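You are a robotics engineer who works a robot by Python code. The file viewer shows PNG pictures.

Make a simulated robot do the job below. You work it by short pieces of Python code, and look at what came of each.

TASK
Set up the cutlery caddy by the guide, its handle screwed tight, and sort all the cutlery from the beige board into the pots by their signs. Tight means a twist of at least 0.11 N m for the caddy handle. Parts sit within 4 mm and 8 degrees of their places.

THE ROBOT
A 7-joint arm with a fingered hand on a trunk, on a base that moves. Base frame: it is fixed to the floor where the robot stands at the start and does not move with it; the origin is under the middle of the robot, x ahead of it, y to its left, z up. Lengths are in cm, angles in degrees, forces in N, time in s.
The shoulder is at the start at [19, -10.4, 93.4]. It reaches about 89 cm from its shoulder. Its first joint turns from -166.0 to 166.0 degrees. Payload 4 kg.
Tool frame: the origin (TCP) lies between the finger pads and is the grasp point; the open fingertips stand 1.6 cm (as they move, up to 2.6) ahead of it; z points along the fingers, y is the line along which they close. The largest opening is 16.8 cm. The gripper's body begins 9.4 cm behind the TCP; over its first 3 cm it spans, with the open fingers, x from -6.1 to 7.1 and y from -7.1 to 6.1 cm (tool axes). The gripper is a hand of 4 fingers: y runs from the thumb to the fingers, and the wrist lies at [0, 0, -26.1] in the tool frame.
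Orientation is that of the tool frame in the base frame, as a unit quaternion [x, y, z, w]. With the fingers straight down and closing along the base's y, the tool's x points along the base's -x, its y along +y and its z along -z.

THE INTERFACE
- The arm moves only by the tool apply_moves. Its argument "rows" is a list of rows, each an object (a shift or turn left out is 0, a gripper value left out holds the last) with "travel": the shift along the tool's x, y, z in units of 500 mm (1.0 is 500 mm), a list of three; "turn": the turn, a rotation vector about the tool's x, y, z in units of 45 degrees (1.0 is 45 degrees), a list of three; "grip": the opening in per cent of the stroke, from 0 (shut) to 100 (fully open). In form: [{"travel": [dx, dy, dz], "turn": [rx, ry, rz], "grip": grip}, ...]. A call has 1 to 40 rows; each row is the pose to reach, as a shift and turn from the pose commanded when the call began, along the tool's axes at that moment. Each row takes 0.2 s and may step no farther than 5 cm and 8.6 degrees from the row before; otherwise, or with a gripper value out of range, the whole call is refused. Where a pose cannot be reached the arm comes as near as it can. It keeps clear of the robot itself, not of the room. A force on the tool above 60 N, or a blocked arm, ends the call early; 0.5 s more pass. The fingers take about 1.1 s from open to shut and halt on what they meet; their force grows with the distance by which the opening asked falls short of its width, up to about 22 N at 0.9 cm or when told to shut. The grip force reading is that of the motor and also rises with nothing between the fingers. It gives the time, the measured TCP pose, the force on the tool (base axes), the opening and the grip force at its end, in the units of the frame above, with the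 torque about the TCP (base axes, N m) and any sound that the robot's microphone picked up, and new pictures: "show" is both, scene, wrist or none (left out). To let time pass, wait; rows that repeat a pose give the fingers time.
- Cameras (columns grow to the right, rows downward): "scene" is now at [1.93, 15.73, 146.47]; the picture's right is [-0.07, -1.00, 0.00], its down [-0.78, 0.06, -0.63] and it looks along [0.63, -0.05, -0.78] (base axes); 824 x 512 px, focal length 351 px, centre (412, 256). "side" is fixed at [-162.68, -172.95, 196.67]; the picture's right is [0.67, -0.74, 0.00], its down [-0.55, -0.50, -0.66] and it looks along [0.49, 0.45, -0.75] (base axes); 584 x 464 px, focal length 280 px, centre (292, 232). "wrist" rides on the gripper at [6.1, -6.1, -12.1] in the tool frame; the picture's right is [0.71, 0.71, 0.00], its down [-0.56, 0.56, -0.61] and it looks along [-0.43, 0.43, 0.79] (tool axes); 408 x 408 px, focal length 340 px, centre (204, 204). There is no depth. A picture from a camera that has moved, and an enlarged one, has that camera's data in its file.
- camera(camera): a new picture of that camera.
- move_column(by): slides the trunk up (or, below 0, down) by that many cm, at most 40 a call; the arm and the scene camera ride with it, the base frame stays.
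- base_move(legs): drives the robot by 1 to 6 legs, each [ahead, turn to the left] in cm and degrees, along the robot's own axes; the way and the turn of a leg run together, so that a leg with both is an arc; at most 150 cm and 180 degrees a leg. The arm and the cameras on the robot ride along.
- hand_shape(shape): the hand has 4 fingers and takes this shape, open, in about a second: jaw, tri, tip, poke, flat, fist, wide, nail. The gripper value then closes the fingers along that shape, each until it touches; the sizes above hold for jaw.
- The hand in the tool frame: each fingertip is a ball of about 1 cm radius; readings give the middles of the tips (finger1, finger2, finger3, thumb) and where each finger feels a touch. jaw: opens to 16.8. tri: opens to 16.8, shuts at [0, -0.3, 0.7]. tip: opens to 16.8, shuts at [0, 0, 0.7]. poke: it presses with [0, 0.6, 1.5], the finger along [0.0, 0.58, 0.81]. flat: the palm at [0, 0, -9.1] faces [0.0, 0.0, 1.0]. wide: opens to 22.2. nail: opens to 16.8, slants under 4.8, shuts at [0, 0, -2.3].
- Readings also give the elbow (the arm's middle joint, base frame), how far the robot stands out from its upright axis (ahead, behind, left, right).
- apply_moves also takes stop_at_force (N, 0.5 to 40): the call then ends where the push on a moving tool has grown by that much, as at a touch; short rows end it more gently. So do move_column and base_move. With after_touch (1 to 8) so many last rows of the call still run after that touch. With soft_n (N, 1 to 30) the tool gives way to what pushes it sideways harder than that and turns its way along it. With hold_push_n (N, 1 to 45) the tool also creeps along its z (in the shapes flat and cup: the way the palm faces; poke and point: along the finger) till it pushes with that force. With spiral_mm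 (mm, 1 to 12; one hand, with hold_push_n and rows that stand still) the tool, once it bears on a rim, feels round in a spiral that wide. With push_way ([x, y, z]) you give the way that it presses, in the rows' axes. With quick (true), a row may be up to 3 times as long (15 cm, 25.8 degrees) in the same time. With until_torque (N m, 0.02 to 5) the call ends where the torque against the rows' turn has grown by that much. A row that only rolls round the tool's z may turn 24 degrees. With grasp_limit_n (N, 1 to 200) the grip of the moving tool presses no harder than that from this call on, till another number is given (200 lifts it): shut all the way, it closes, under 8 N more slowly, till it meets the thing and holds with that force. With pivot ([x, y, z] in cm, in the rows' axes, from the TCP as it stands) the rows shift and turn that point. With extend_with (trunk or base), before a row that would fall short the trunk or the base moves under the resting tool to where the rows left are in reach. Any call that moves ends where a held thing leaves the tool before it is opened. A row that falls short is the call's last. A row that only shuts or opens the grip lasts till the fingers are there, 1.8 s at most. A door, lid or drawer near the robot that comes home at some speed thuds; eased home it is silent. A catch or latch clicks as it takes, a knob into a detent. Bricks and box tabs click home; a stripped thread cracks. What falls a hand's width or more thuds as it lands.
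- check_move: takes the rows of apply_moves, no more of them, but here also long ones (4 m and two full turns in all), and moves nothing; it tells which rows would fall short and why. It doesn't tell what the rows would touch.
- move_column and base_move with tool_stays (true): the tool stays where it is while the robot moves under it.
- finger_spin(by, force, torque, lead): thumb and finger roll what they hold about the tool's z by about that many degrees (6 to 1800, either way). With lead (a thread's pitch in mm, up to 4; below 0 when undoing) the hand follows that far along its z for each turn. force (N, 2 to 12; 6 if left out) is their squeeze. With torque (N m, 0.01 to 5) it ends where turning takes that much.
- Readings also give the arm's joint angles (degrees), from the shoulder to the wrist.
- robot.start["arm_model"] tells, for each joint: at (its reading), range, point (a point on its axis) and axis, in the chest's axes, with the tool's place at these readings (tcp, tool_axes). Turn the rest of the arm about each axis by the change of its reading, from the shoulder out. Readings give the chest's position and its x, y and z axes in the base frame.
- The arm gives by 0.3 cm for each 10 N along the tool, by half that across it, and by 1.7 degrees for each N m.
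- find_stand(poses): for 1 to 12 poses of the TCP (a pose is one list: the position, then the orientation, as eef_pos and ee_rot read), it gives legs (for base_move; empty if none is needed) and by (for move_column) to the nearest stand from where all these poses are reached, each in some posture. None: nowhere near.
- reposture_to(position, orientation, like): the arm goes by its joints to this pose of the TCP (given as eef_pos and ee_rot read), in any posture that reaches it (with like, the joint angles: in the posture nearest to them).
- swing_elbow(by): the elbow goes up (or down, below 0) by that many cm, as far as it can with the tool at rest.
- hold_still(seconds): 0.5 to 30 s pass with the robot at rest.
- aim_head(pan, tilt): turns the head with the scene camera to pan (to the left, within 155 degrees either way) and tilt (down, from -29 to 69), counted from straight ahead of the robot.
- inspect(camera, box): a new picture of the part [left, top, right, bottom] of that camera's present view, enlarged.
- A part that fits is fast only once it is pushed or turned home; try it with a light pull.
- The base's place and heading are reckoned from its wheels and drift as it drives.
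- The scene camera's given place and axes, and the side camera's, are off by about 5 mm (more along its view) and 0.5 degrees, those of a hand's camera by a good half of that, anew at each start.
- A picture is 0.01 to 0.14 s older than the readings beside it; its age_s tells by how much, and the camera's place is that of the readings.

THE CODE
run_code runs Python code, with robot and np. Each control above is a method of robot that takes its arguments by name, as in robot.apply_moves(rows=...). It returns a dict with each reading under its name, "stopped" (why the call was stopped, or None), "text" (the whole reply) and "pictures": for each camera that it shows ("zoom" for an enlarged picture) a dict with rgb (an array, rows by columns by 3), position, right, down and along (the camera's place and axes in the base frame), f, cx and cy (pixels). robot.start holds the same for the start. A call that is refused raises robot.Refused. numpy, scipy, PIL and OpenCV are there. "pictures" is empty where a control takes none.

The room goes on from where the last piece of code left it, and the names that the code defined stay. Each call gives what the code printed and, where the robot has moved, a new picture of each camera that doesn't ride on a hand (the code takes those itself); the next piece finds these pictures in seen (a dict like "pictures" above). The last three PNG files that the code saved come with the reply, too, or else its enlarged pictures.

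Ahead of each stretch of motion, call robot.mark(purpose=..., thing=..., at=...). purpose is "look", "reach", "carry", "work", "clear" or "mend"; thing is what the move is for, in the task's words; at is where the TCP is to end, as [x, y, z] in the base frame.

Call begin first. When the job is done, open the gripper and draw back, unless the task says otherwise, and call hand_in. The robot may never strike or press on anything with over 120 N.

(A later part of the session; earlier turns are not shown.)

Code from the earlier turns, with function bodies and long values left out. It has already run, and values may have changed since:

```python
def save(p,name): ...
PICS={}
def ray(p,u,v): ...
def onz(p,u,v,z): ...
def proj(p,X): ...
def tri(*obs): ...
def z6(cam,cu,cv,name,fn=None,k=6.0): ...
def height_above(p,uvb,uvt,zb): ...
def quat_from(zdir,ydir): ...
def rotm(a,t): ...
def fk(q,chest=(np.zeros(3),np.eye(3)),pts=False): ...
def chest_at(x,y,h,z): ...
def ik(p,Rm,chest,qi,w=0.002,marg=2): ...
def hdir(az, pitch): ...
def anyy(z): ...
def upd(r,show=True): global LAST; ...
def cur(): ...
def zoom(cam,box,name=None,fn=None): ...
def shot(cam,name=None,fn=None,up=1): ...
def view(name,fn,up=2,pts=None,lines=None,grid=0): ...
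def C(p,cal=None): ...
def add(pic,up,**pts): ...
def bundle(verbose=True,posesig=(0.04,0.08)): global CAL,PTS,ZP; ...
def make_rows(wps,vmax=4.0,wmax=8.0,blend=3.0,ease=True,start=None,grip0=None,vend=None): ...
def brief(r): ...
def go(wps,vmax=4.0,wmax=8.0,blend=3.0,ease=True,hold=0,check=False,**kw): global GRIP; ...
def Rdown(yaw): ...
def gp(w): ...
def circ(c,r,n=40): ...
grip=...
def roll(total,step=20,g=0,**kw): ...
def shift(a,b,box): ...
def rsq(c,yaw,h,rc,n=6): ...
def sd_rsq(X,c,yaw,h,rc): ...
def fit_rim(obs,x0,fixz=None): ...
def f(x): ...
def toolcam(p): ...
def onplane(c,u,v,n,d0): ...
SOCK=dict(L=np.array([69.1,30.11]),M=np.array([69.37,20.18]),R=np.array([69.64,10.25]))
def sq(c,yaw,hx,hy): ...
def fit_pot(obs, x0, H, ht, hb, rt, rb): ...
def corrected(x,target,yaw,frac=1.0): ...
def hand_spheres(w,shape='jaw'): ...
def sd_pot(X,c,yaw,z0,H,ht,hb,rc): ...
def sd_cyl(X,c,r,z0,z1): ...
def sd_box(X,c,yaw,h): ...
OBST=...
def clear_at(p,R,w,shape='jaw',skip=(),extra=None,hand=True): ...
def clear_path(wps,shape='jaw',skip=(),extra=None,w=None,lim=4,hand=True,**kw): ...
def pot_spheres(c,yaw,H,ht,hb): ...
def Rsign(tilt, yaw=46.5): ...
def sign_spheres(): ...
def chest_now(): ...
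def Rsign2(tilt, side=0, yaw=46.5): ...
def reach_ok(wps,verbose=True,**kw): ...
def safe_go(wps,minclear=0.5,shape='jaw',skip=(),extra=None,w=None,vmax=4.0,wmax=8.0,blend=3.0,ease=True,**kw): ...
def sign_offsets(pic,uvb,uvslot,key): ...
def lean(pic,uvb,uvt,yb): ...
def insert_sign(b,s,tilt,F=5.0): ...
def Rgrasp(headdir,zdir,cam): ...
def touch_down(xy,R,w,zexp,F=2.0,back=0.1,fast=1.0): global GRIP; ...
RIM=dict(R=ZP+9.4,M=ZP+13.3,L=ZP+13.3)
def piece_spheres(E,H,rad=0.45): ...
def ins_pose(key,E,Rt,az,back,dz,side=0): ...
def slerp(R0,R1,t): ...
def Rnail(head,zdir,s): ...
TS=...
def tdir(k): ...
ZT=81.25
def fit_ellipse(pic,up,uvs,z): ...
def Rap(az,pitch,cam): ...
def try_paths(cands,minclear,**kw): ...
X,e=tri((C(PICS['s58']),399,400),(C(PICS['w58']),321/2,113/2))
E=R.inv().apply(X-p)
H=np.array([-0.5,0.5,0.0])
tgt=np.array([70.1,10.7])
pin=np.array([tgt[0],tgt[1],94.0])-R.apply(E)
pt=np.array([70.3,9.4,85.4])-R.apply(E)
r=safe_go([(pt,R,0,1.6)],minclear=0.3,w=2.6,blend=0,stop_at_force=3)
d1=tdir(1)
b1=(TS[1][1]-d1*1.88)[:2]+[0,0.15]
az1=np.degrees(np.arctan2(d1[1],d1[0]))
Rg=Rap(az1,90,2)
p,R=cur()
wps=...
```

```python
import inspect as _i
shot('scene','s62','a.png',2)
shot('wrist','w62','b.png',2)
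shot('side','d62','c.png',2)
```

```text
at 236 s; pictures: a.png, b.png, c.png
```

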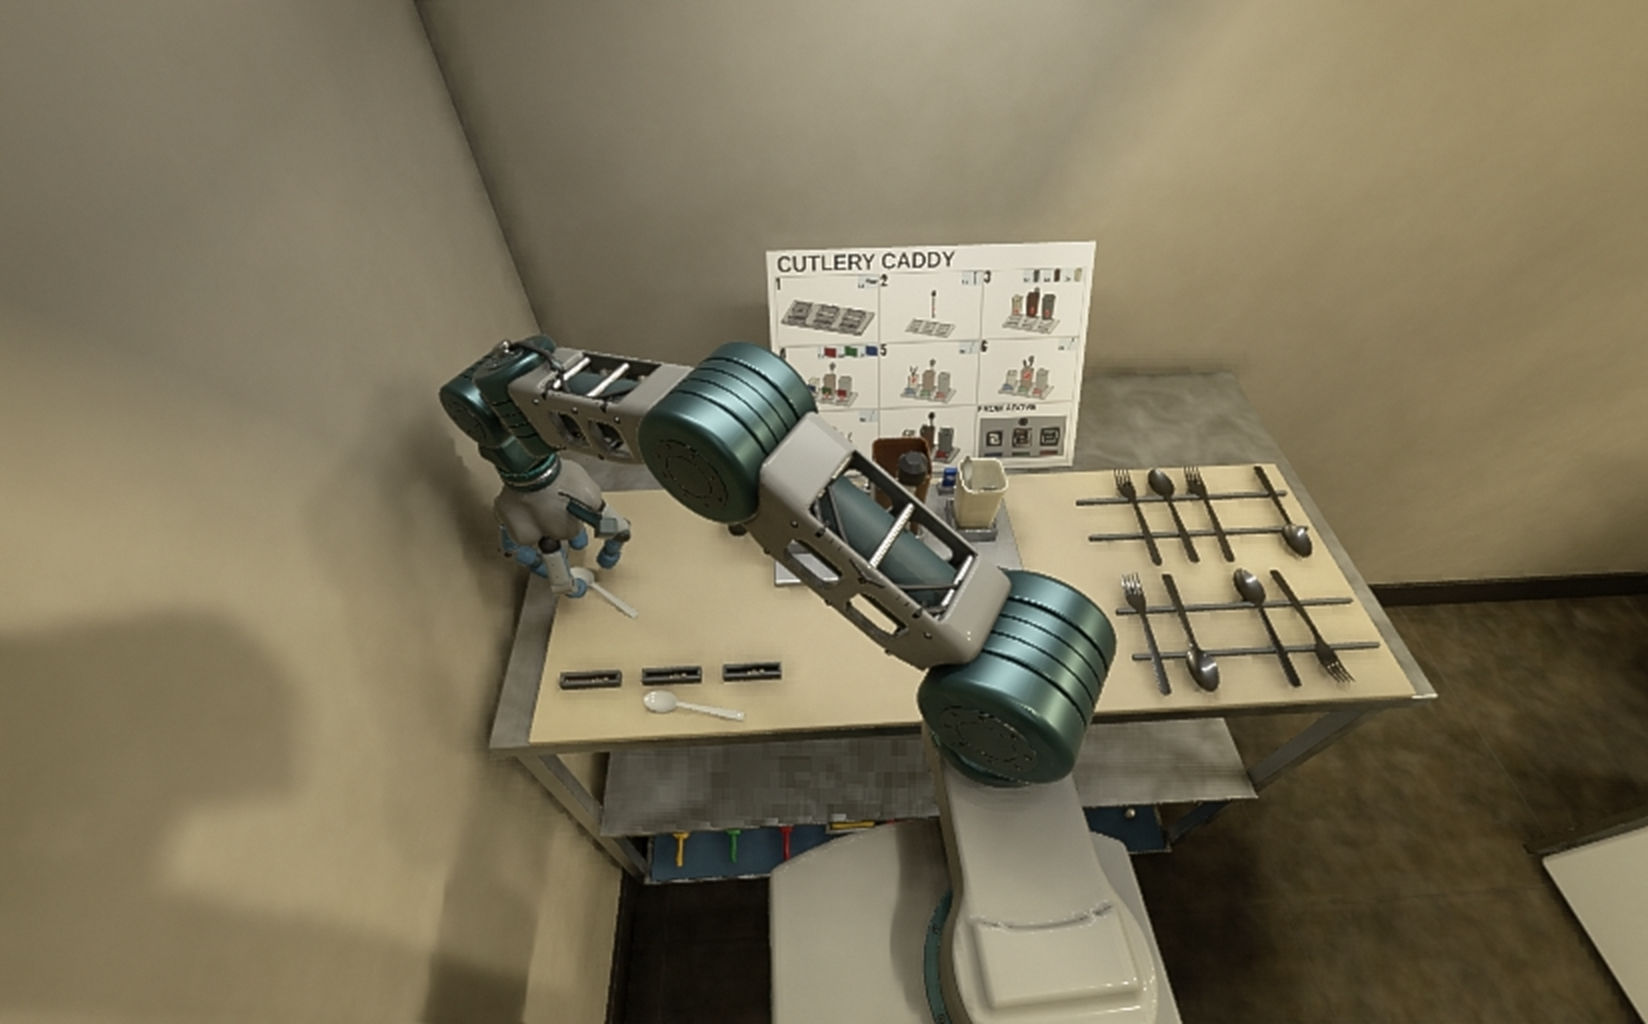

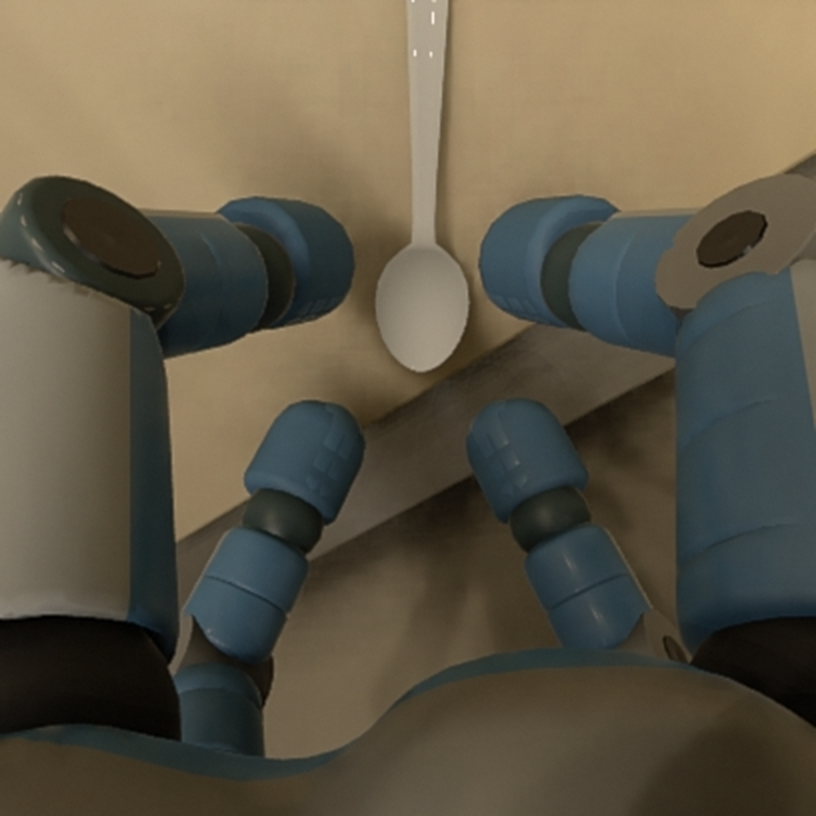

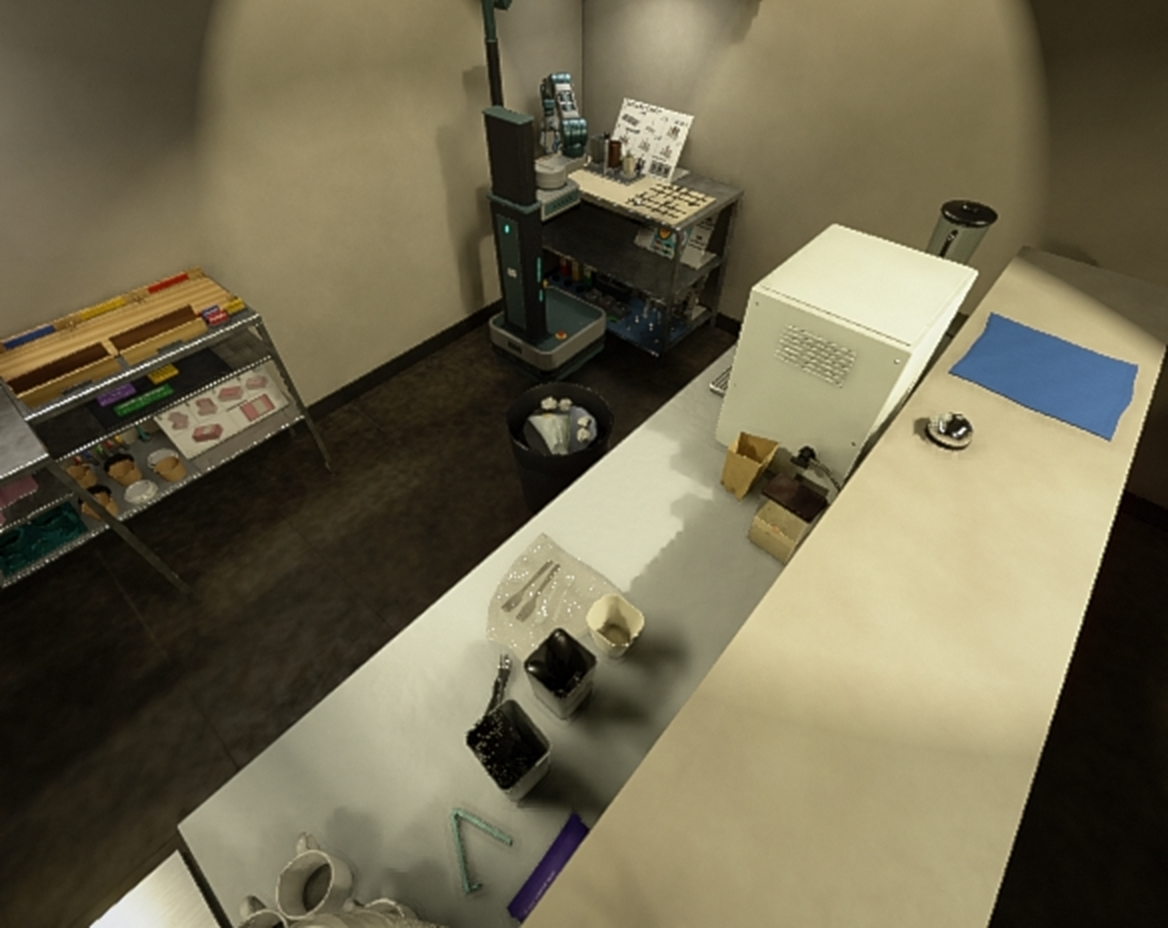

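```python
pts=[(415,208),(360,235),(322,290),(318,340),(345,430),(408,473),(470,435),(508,340),(490,255)]
bc=fit_ellipse('w61',2,pts,81.8)
print(b1,bc,az1)
z=zoom('wrist',[140,70,280,210],'w62z','a.png');print(z['rgb'].shape)
view('w62z','a.png',2,pts=[[*bc,81.8]])
c=C(PICS['w62'])
for u,v in[(180,542),(500,348),(815,152)]: print(onz(c,u/2,v/2,ZT))
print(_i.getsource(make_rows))
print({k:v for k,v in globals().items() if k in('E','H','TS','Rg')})
```

```text
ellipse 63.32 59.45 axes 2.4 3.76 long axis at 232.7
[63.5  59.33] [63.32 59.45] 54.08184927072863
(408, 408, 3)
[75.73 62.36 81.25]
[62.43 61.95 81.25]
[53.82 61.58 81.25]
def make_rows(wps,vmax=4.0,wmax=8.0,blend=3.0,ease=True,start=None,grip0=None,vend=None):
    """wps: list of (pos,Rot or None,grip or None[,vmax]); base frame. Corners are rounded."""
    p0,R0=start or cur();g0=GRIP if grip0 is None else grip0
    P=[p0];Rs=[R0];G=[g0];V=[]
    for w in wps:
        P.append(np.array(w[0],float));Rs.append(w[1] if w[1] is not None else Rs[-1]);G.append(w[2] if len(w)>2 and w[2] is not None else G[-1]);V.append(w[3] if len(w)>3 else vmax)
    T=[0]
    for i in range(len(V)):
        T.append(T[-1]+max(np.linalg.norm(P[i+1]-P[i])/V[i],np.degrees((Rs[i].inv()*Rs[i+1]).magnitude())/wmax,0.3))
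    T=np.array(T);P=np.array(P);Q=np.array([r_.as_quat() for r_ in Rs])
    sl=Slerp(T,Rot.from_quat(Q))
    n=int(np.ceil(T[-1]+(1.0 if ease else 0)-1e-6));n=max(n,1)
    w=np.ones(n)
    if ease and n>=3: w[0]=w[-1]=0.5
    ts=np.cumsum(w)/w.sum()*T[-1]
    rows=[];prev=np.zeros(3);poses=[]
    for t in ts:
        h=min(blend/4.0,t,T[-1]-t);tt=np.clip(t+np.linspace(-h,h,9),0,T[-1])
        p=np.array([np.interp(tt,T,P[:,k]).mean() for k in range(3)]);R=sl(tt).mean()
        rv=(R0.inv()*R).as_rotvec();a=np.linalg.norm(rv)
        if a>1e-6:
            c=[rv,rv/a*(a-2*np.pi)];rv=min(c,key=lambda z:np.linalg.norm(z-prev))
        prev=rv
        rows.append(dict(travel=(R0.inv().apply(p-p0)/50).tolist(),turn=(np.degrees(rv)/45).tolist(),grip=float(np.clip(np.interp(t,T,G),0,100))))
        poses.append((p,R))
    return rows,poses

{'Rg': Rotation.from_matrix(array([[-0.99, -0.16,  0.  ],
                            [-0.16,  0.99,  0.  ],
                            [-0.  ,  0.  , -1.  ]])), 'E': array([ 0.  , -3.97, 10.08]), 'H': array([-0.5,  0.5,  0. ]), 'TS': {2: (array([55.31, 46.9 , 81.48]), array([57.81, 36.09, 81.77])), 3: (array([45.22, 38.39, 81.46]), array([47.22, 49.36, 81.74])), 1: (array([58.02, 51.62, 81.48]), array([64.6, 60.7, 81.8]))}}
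at 236 s; pictures: a.png
```

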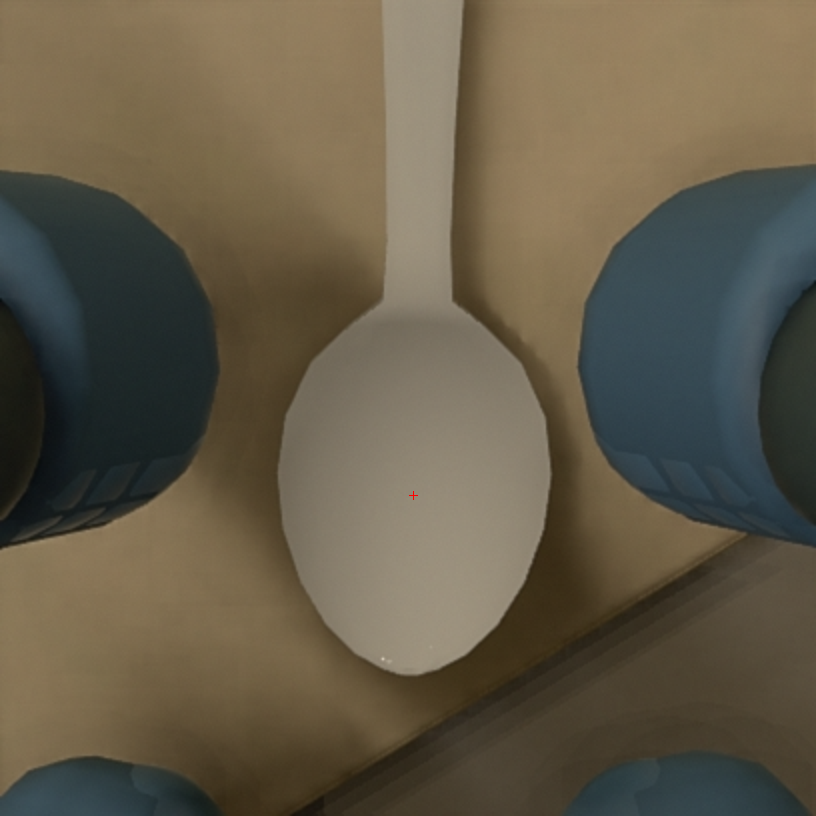

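```python
Rg=Rap(53.4,90,2)
robot.mark(purpose='reach',thing='teaspoon',at=[bc[0],bc[1],83.3])
r=touch_down(bc,Rg,4.0,83.05,F=1.5,back=0.3)
r=grip(0,n=3,grasp_limit_n=2.5)
print(r['text'])
zoom('wrist',[110,70,310,270],'w63');view('w63','a.png',2)
```

```text
t 238.9 pos [63.09 59.67 83.32] z [ 0. -0. -1.] y [-0.14  0.99 -0.  ] | F [0.2, 0.0, -0.3] T [0.02, 0.01, -0.01] w 4.13 gf 0.0 | q [-2.3, -53.3, 56.9, 61.4, 0.2, 61.7, -40.4] | stop: None
    joints allow a turn about the tool's z of: [220.0, -130.0]
    a touch in row 8; it went on from row 10
t 240.9 pos [63.2  59.55 83.28] z [ 0. -0. -1.] y [-0.14  0.99 -0.  ] | F [-0.2, -0.5, 1.4] T [0.0, 0.05, 0.01] w 1.24 gf 2.3 | q [-2.2, -53.3, 56.8, 61.5, 0.2, 61.8, -40.5] | stop: None
    mean force: [-0.06, -0.04, 1.18]
    touch: [[1.55, 0.01, 1.46], [-0.21, 1.6, 1.48], [-1.37, 0.26, 1.4], [0.14, -1.34, 1.51]]
    joints allow a turn about the tool's z of: [220.0, -130.0]
[[1.62, 0.11, 0.5], [-0.06, 1.6, 0.49], [-1.21, -0.04, 0.71], [-0.03, -1.26, 0.62]]
time_s: 240.9
eef_pos: [63.2, 59.55, 83.28]
ee_rot: [-0.072, 0.997, -0.001, 0.0]
force: [-0.2, -0.5, 1.4]
mean force: [-0.06, -0.04, 1.18]
ft_torque: [0.0, 0.05, 0.01]
width: 1.24
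grip_force: 2.3
shape: jaw
fingertips: [[1.62, 0.11, 0.5], [-0.06, 1.6, 0.49], [-1.21, -0.04, 0.71], [-0.03, -1.26, 0.62]]
touch: [[1.55, 0.01, 1.46], [-0.21, 1.6, 1.48], [-1.37, 0.26, 1.4], [0.14, -1.34, 1.51]]
joint angles: [-2.2, -53.3, 56.8, 61.5, 0.2, 61.8, -40.5]
elbow: [48.78, 36.63, 119.67]
joints allow a turn about the tool's z of: [220.0, -130.0]
trunk travel left (down, up): [-56.9, 2.1]
robot x, y, heading: [13.27, 15.14, 2.5]
stands out: [57.9, 26.1, 49.4, 26.7]
chest position: [13.57, 14.81, 108.32]
chest axes: [[0.9991, 0.0432, 0.0], [-0.0432, 0.9991, 0.0], [0.0, 0.0, 1.0]]
head pan, tilt: [-4.2, 51.0]
at 241 s; pictures: scene, side, a.png
```

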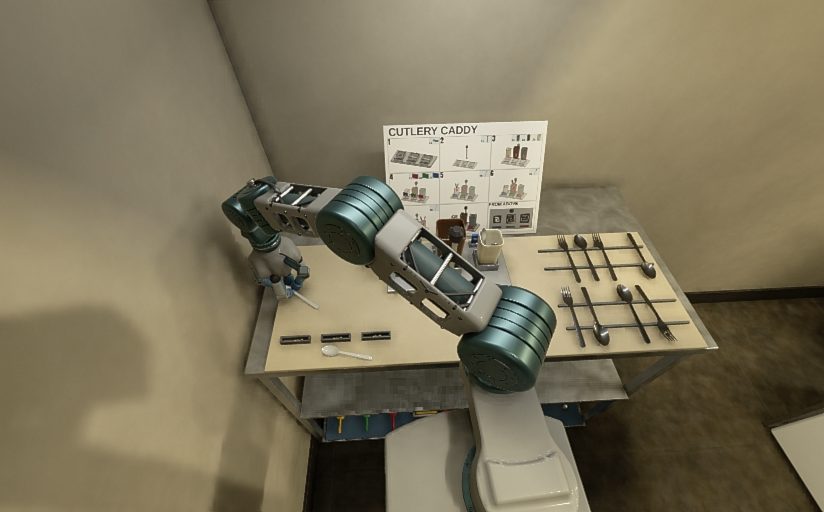

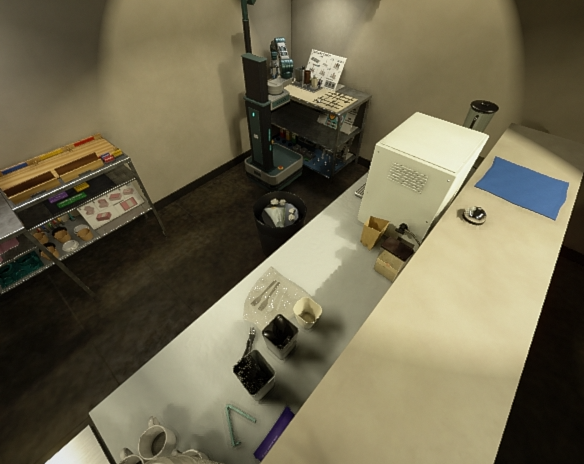

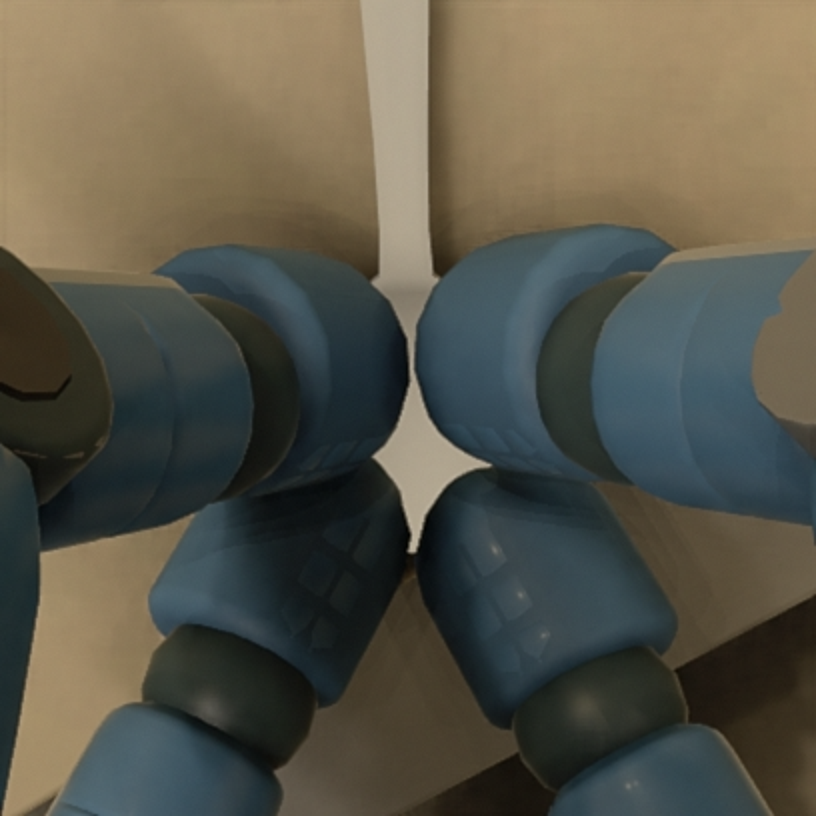

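```python
p,R=cur()
robot.mark(purpose='carry',thing='teaspoon',at=[69.6,10.2,96.5])
r=go([(p+[0,0,1.0],Rg,0,0.6),(p+[-0.3,-0.5,2.6],Rg,0,0.9)],blend=1,grasp_limit_n=3.5)
print(r['fingertips'])
shot('wrist','w64','a.png',2)
u,v=proj(C(PICS['s62']),cur()[0]);z6('scene',u+12,v+8,'s64','b.png')
```

```text
t 242.2 pos [62.88 59.15 85.89] z [ 0.  0. -1.] y [-0.14  0.99 -0.  ] | F [-0.9, 0.5, 0.3] T [0.01, 0.0, 0.0] w 1.07 gf 3.4 | q [-1.4, -54.2, 53.1, 62.9, 0.2, 63.9, -40.4] | stop: None
    touch: [[1.68, -0.36, 1.65], [-0.23, 1.6, 1.52], [-1.15, 0.18, 1.4], [0.09, -1.32, 1.45]]
    joints allow a turn about the tool's z of: [220.0, -130.0]
[[1.48, 0.06, 0.58], [-0.06, 1.6, 0.49], [-1.21, -0.04, 0.71], [-0.03, -1.26, 0.62]]
at 242 s; pictures: scene, side, a.png, b.png
```

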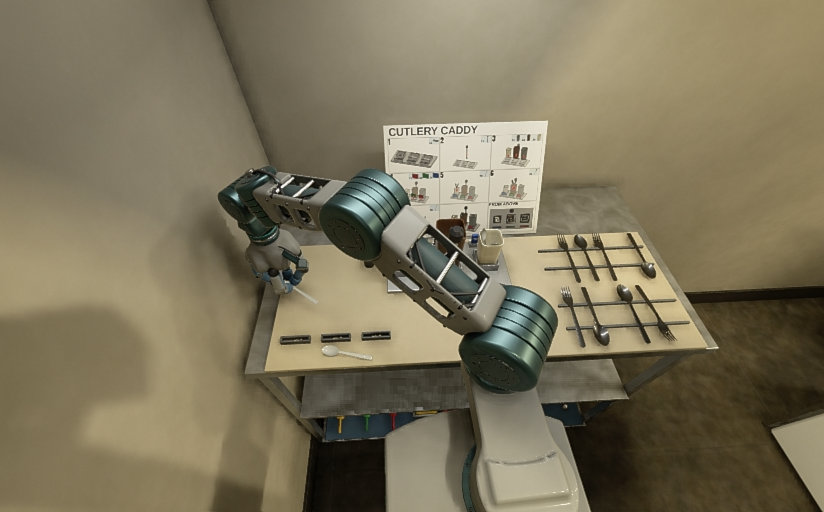

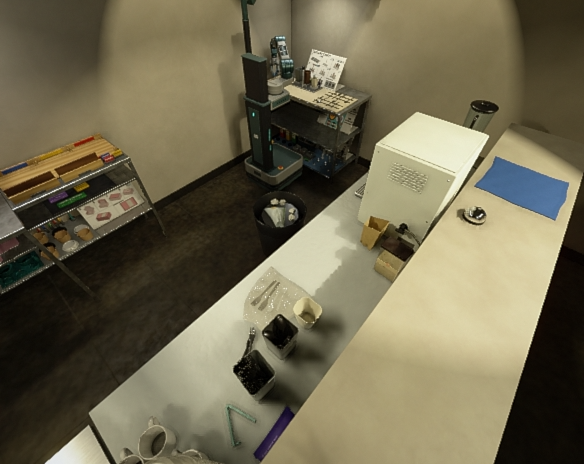

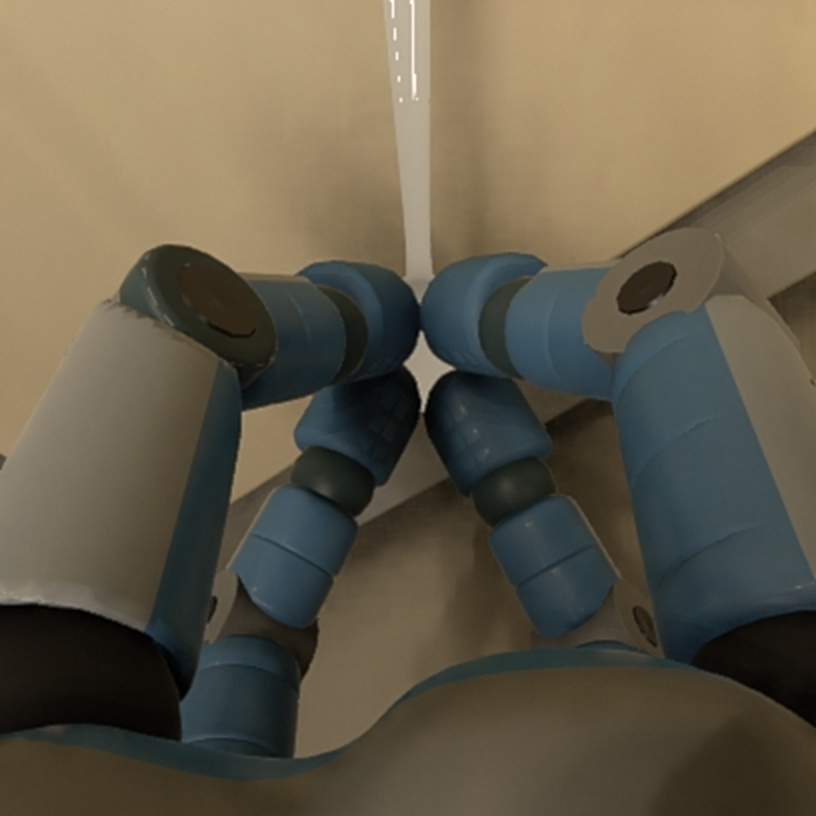

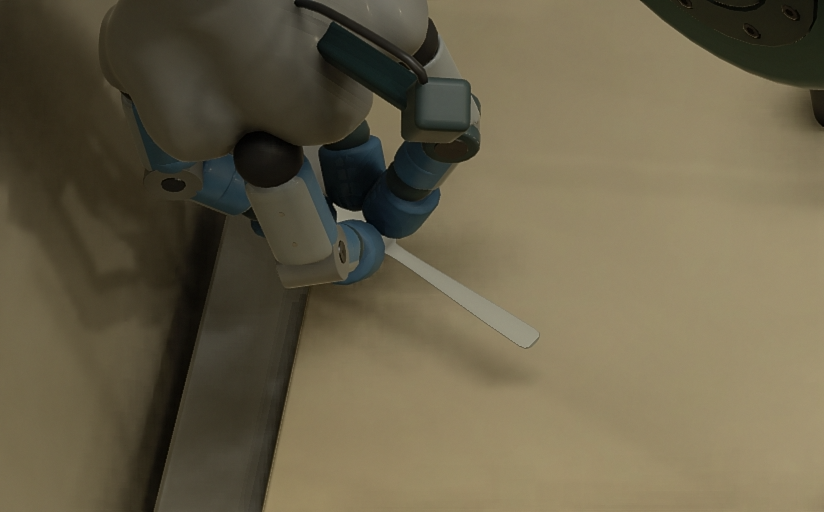

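```python
p,R=cur()
def end_on_sphere(pic,u,v,cen,L):
    o,d=ray(C(PICS[pic]),u,v);d=d/np.linalg.norm(d);oc=o-cen;b=oc@d;D=b*b-(oc@oc-L*L)
    return [o+d*(-b+s*np.sqrt(max(D,0))) for s in(-1,1)],D
Hc=np.array([0.05,0.05,1.5])
sol,D=end_on_sphere('s64',535,342,p+R.apply(Hc),9.4)
print([R.inv().apply(s-p) for s in sol],D)
print(R.inv().apply(onz(C(PICS['s64']),535,342,81.48+2.6)-p))
E=np.array([6.55,-6.8,1.8]);H=np.array([-1.3,1.3,1.5])
ex=piece_spheres(E,H)
for az in(55,45,35):
  for pitch in(15,22):
    Rt=Rap(az,pitch,2)
    pin=ins_pose('R',E,Rt,az,0,-5.0)
    print(az,pitch,pin.round(1),{k:round(v,1) for k,v in clear_at(pin,Rt,1.2).items() if v<3},{k:round(v,1) for k,v in clear_at(pin,Rt,3.5).items() if v<3})
```

```text
[array([ 6.15, -7.08,  2.09]), array([ 1.91, -5.75,  8.66])] 15.730641051332896
[ 6.33 -7.14  1.8 ]
55 15 [69.9 10.9 96.5] {'cream': 1.4, 'tea': -0.1} {'cream': 1.0, 'tea': -0.5}
55 22 [70.6 11.9 96.3] {'cream': 1.5, 'brown': 2.8, 'tea': -0.0} {'cream': 1.0, 'brown': 2.5, 'tea': -0.5}
45 15 [70.  10.9 96.5] {'cream': 1.4, 'tea': -0.1} {'cream': 1.0, 'tea': -0.5}
45 22 [70.8 11.7 96.3] {'cream': 1.5, 'brown': 2.9, 'tea': -0.0} {'cream': 1.0, 'brown': 2.6, 'tea': -0.5}
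35 15 [70.1 10.8 96.5] {'cream': 1.4, 'tea': -0.1} {'cream': 1.0, 'tea': -0.5}
35 22 [71.1 11.5 96.3] {'cream': 1.5, 'tea': -0.0} {'cream': 1.0, 'brown': 2.7, 'tea': -0.5}
at 242 s; pictures: none, as the robot has not moved
```

```python
E=np.array([6.25,-7.1,2.0]);ex=piece_spheres(E,H)
Rt=Rap(52,19,2)
pa=ins_pose('R',E,Rt,52,0,2.3);print(pa)
c1=[([55,44,90],Rap(53,90,2),0),([52,23,95],Rap(53,82,2),0),([60,4,101.5],Rap(52,52,2),0),(pa+[-1.5,-2,0.8],Rap(52,24,2),0),(pa,Rt,0,1.5)]
print(reach_ok(c1,vmax=3.5,wmax=6,blend=5),clear_path(c1,extra=ex,w=1.2,vmax=3.5,wmax=6,blend=5))
c2=[([55,44,90],Rap(53,90,2),0),([52,23,96],Rap(53,76,2),0),([59,7,102.5],Rap(52,45,2),0),(pa+[-1.5,-1.5,0.8],Rap(52,24,2),0),(pa,Rt,0,1.5)]
print(reach_ok(c2,vmax=3.5,wmax=6,blend=5),clear_path(c2,extra=ex,w=1.2,vmax=3.5,wmax=6,blend=5))
```

```text
[ 69.89  11.55 103.77]
25 rows; clearances: {'table': (2.1, 0), 'knob': (2.6, 13), 'cream': (2.2, 24), 'tea': (0.6, 24)}
True 0.6
23 rows; clearances: {'table': (2.1, 0), 'knob': (3.2, 12), 'cream': (2.2, 22), 'tea': (0.6, 22)}
True 0.6
at 242 s; pictures: scene, side
```

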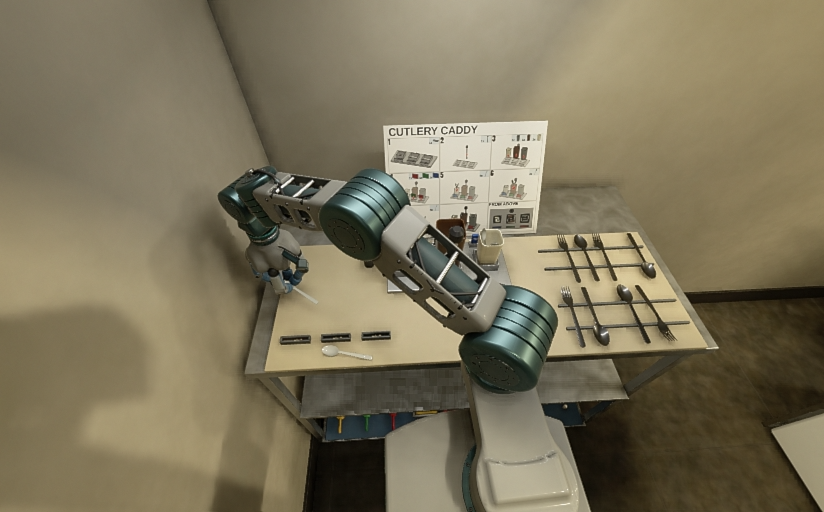

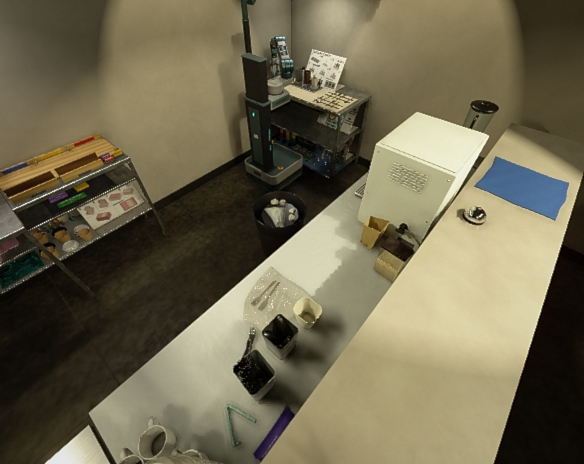

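```python
robot.mark(purpose='carry',thing='teaspoon',at=pa.tolist())
r=go(c2,vmax=3.5,wmax=6,blend=5)
print(r['fingertips'])
shot('wrist','w65','a.png',2)
u,v=proj(C(PICS['s62']),cur()[0]-[0,0,5]);z6('scene',u,v,'s65','b.png')
```

```text
t 247.3 pos [ 70.11  11.55 103.85] z [ 0.58  0.75 -0.33] y [-0.42  0.61  0.67] | F [0.2, -0.1, 0.4] T [-0.01, -0.04, 0.01] w 1.01 gf 4.3 | q [81.5, -55.0, 27.9, 116.7, -66.7, 0.4, -97.2] | stop: None
    touch: [[1.44, -0.64, 1.49], [-0.2, 1.59, 1.52], -, -]
    joints allow a turn about the tool's z of: [280.0, -90.0]
[[1.54, -0.02, 0.49], [-0.06, 1.6, 0.49], [-1.21, -0.04, 0.71], [0.02, -1.21, 0.5]]
at 247 s; pictures: scene, side, a.png, b.png
```

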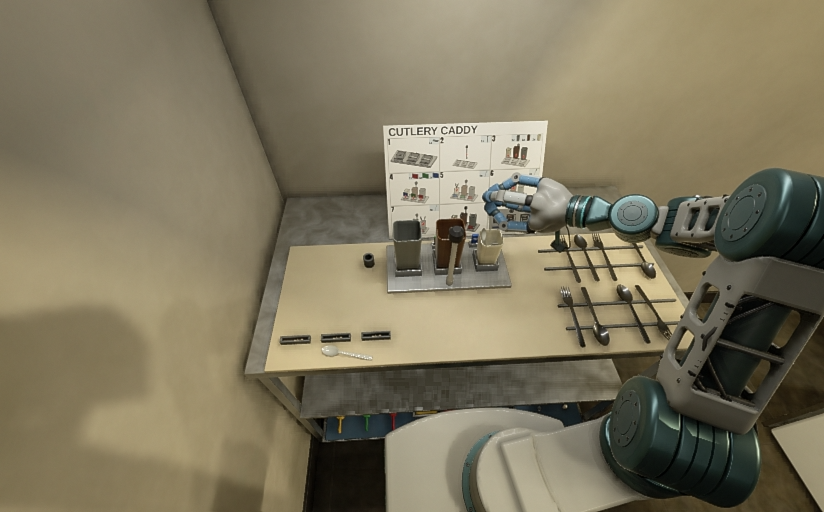

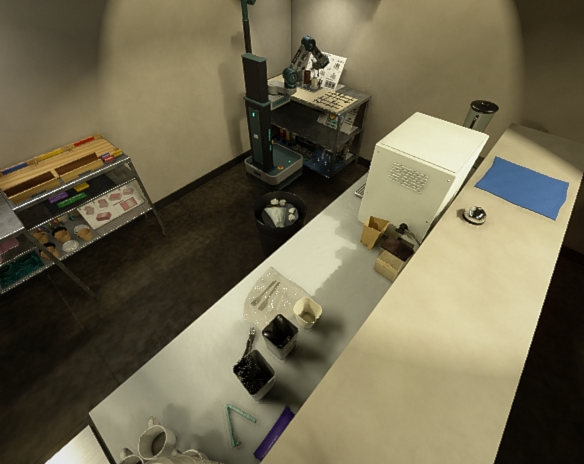

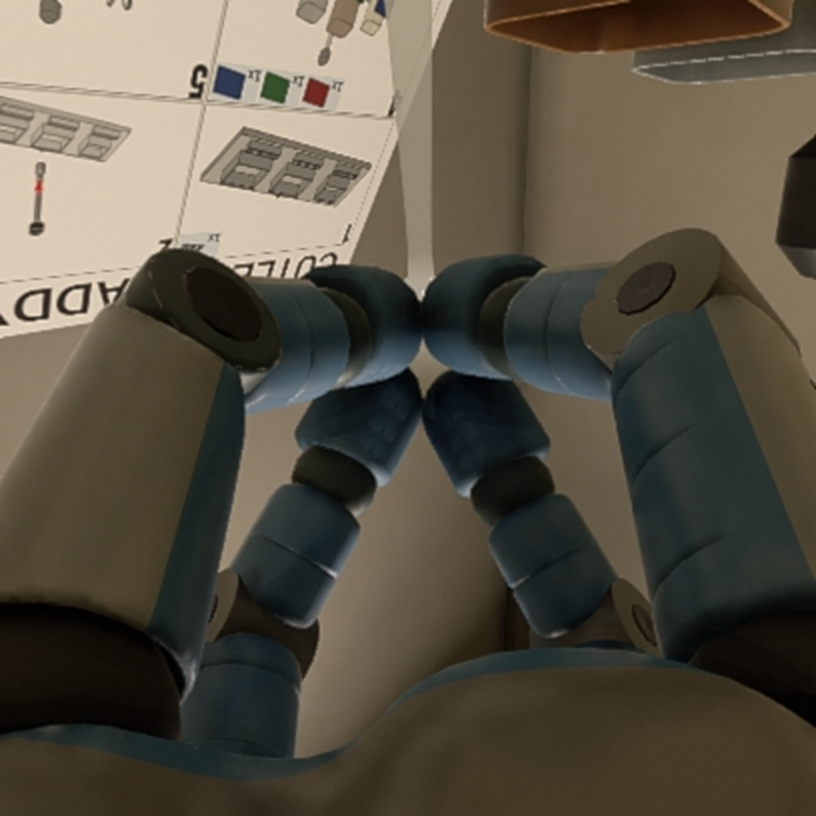

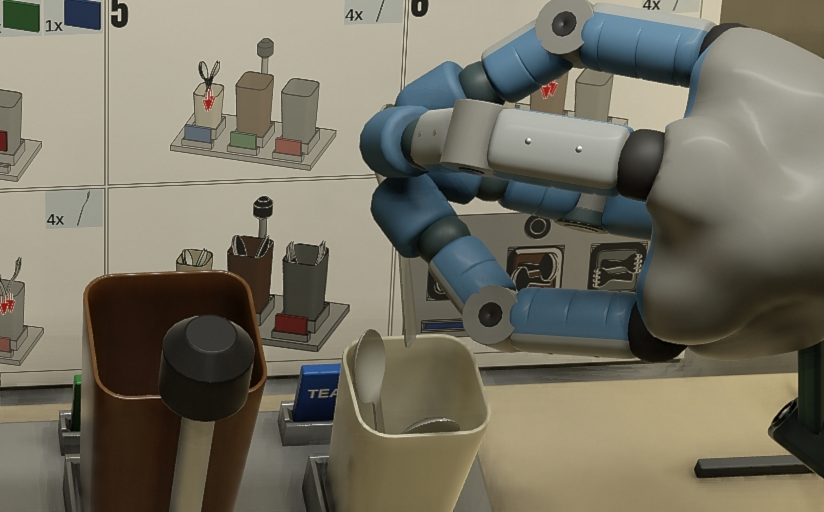

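```python
p,R=cur()
print('expected end',p+R.apply(E),proj(C(PICS['s65']),p+R.apply(E)))
sol,D=end_on_sphere('s65',409,346,p+R.apply(Hc),9.4);print(sol,[R.inv().apply(s-p) for s in sol])
z=zoom('scene',[470,215,510,240],'s65b','a.png')
view('s65','b.png',2,pts=[p+R.apply(E),[*SOCK['R'],RIM['R']]])
```

```text
expected end [69.83 10.25 94.27] [425.66 344.77]
[array([ 61.59,  13.84, 103.18]), array([69.85, 10.88, 94.2 ])] [array([ 7.01,  4.5 , -2.98]), array([ 6.44, -6.77,  2.51])]
at 247 s; pictures: a.png, b.png
```

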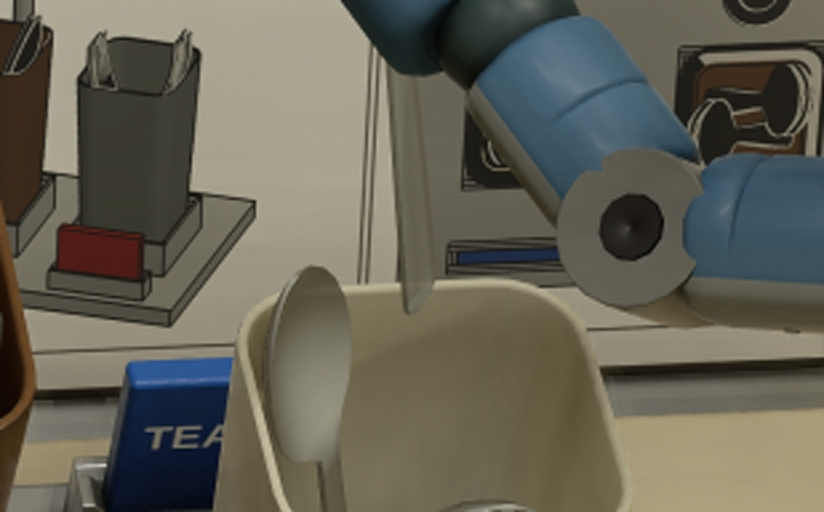

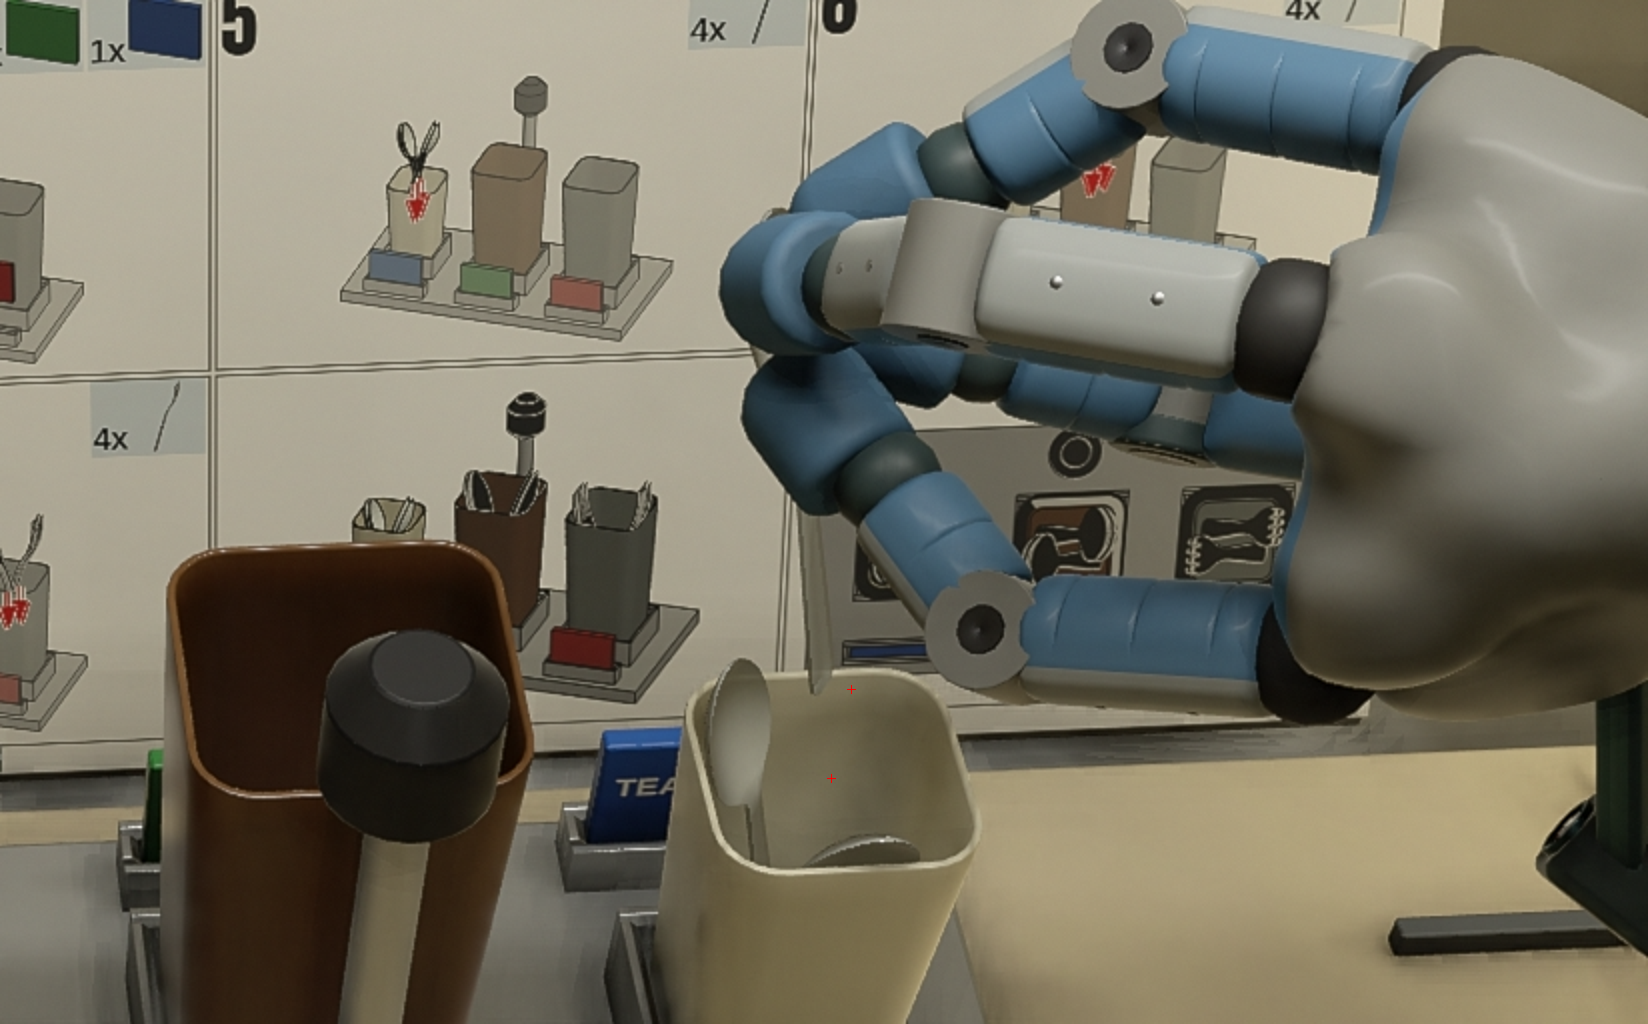

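```python
E=np.array([6.44,-6.77,2.51])
p1=ins_pose('R',E,Rt,52,0,0.5)+[0.1,-0.2,0];p2=ins_pose('R',E,Rt,52,0,-5.3)+[0.1,-0.2,0];print(p1,p2)
print({k:round(v,1) for k,v in clear_at(p2,Rt,1.2).items() if v<3})
robot.mark(purpose='carry',thing='teaspoon',at=p2.tolist())
wps=[(p1,Rt,0,1.2),(p2,Rt,0,1.2)]
if reach_ok(wps): r=go(wps,blend=1,stop_at_force=2.0)
shot('wrist','w66','a.png',2)
z6('scene',495,225,'s66','b.png')
```

```text
[ 69.97  10.72 102.04] [69.97 10.72 96.24]
{'cream': 1.4, 'tea': -0.1}
t 250.8 pos [70.1  10.77 96.33] z [ 0.58  0.74 -0.33] y [-0.41  0.62  0.67] | F [-0.3, -0.1, 0.0] T [0.01, 0.0, -0.02] w 1.01 gf 3.7 | q [82.2, -54.6, 41.7, 116.4, -67.5, -4.3, -109.8] | stop: None
    touch: [[1.45, -0.56, 1.33], [-0.22, 1.66, 1.53], -, -]
    joints allow a turn about the tool's z of: [300.0, -90.0]
at 251 s; pictures: scene, side, a.png, b.png
```

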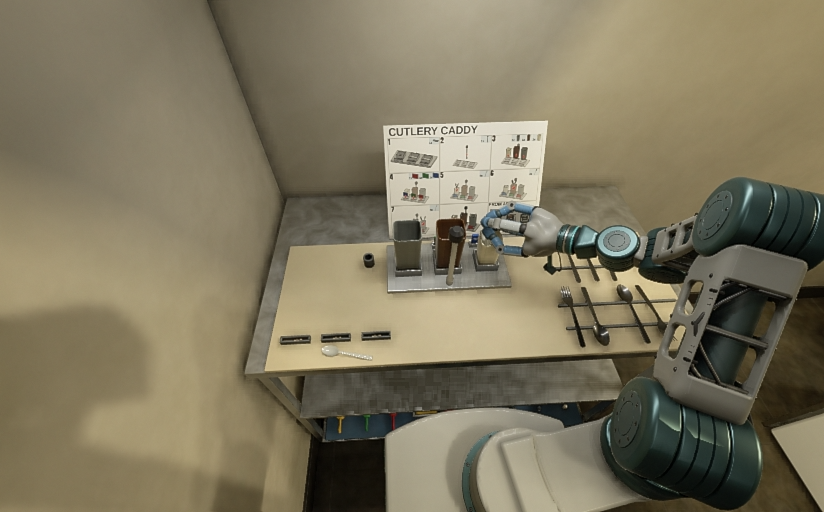

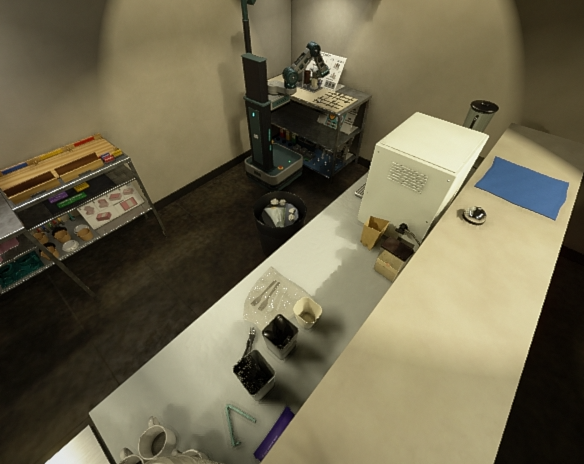

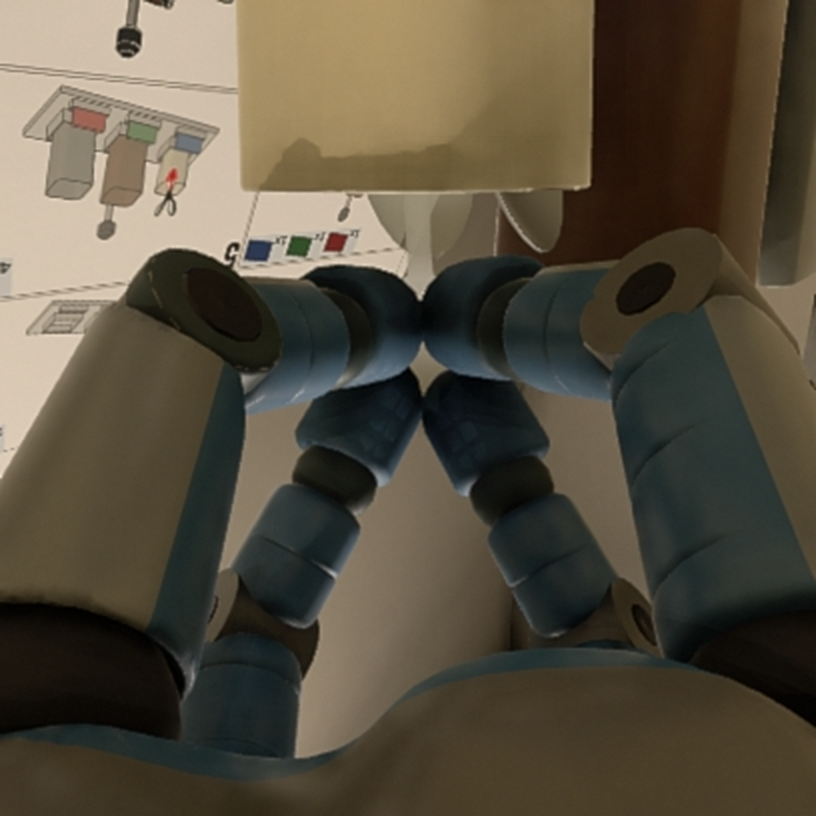

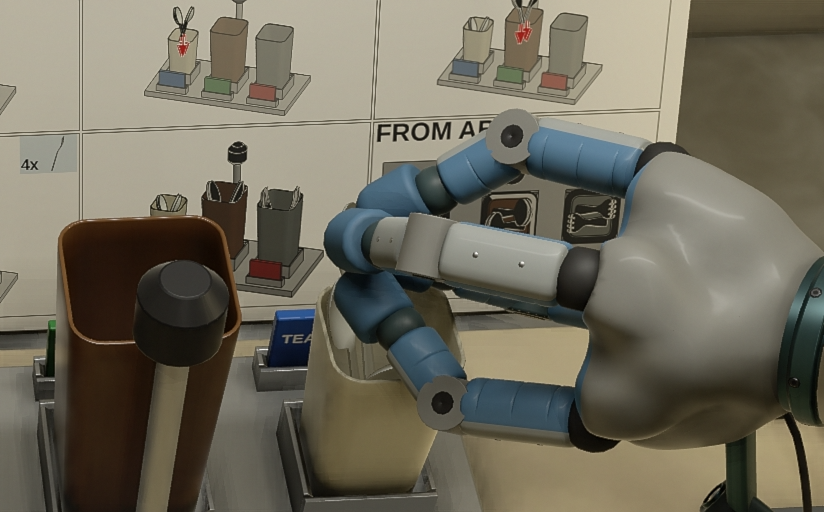

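```python
p,R=cur()
robot.mark(purpose='clear',thing='teaspoon',at=(p+[0,0,0.6]).tolist())
r=go([(p+[0,0,0.2],Rt,gp(3.4),0.2),(p+[-0.3,-0.4,0.8],Rt,gp(3.6),0.4)],blend=0,ease=False,grasp_limit_n=200)
z6('scene',495,225,'s67','b.png');shot('wrist','w67','a.png',2)
p,R=cur()
R3=Rap(86,90,2)
cN=[(p+[-2,-2.6,3],Rt,gp(4.2)),([59,7,102.5],Rap(55,47,2),gp(4.2)),([51,23,96],Rap(66,78,2),gp(4.2)),([45.4,44,88],R3,gp(4.2)),([45.4,47.6,85.6],R3,gp(4.2),1.8)]
print(reach_ok(cN,blend=4),clear_path(cN,blend=4))
```

```text
t 251.8 pos [69.89 10.29 97.06] z [ 0.58  0.75 -0.32] y [-0.42  0.62  0.67] | F [-0.5, -0.2, 0.2] T [0.01, 0.05, -0.01] w 3.41 gf 0.0 | q [82.8, -54.4, 40.4, 116.6, -68.0, -3.1, -109.5] | stop: None
    joints allow a turn about the tool's z of: [300.0, -90.0]
19 rows; clearances: {'table': (2.7, 18), 'knob': (3.2, 8), 'cream': (2.2, 0), 'tea': (0.6, 0)}
True 0.6
at 252 s; pictures: scene, side, b.png, a.png
```

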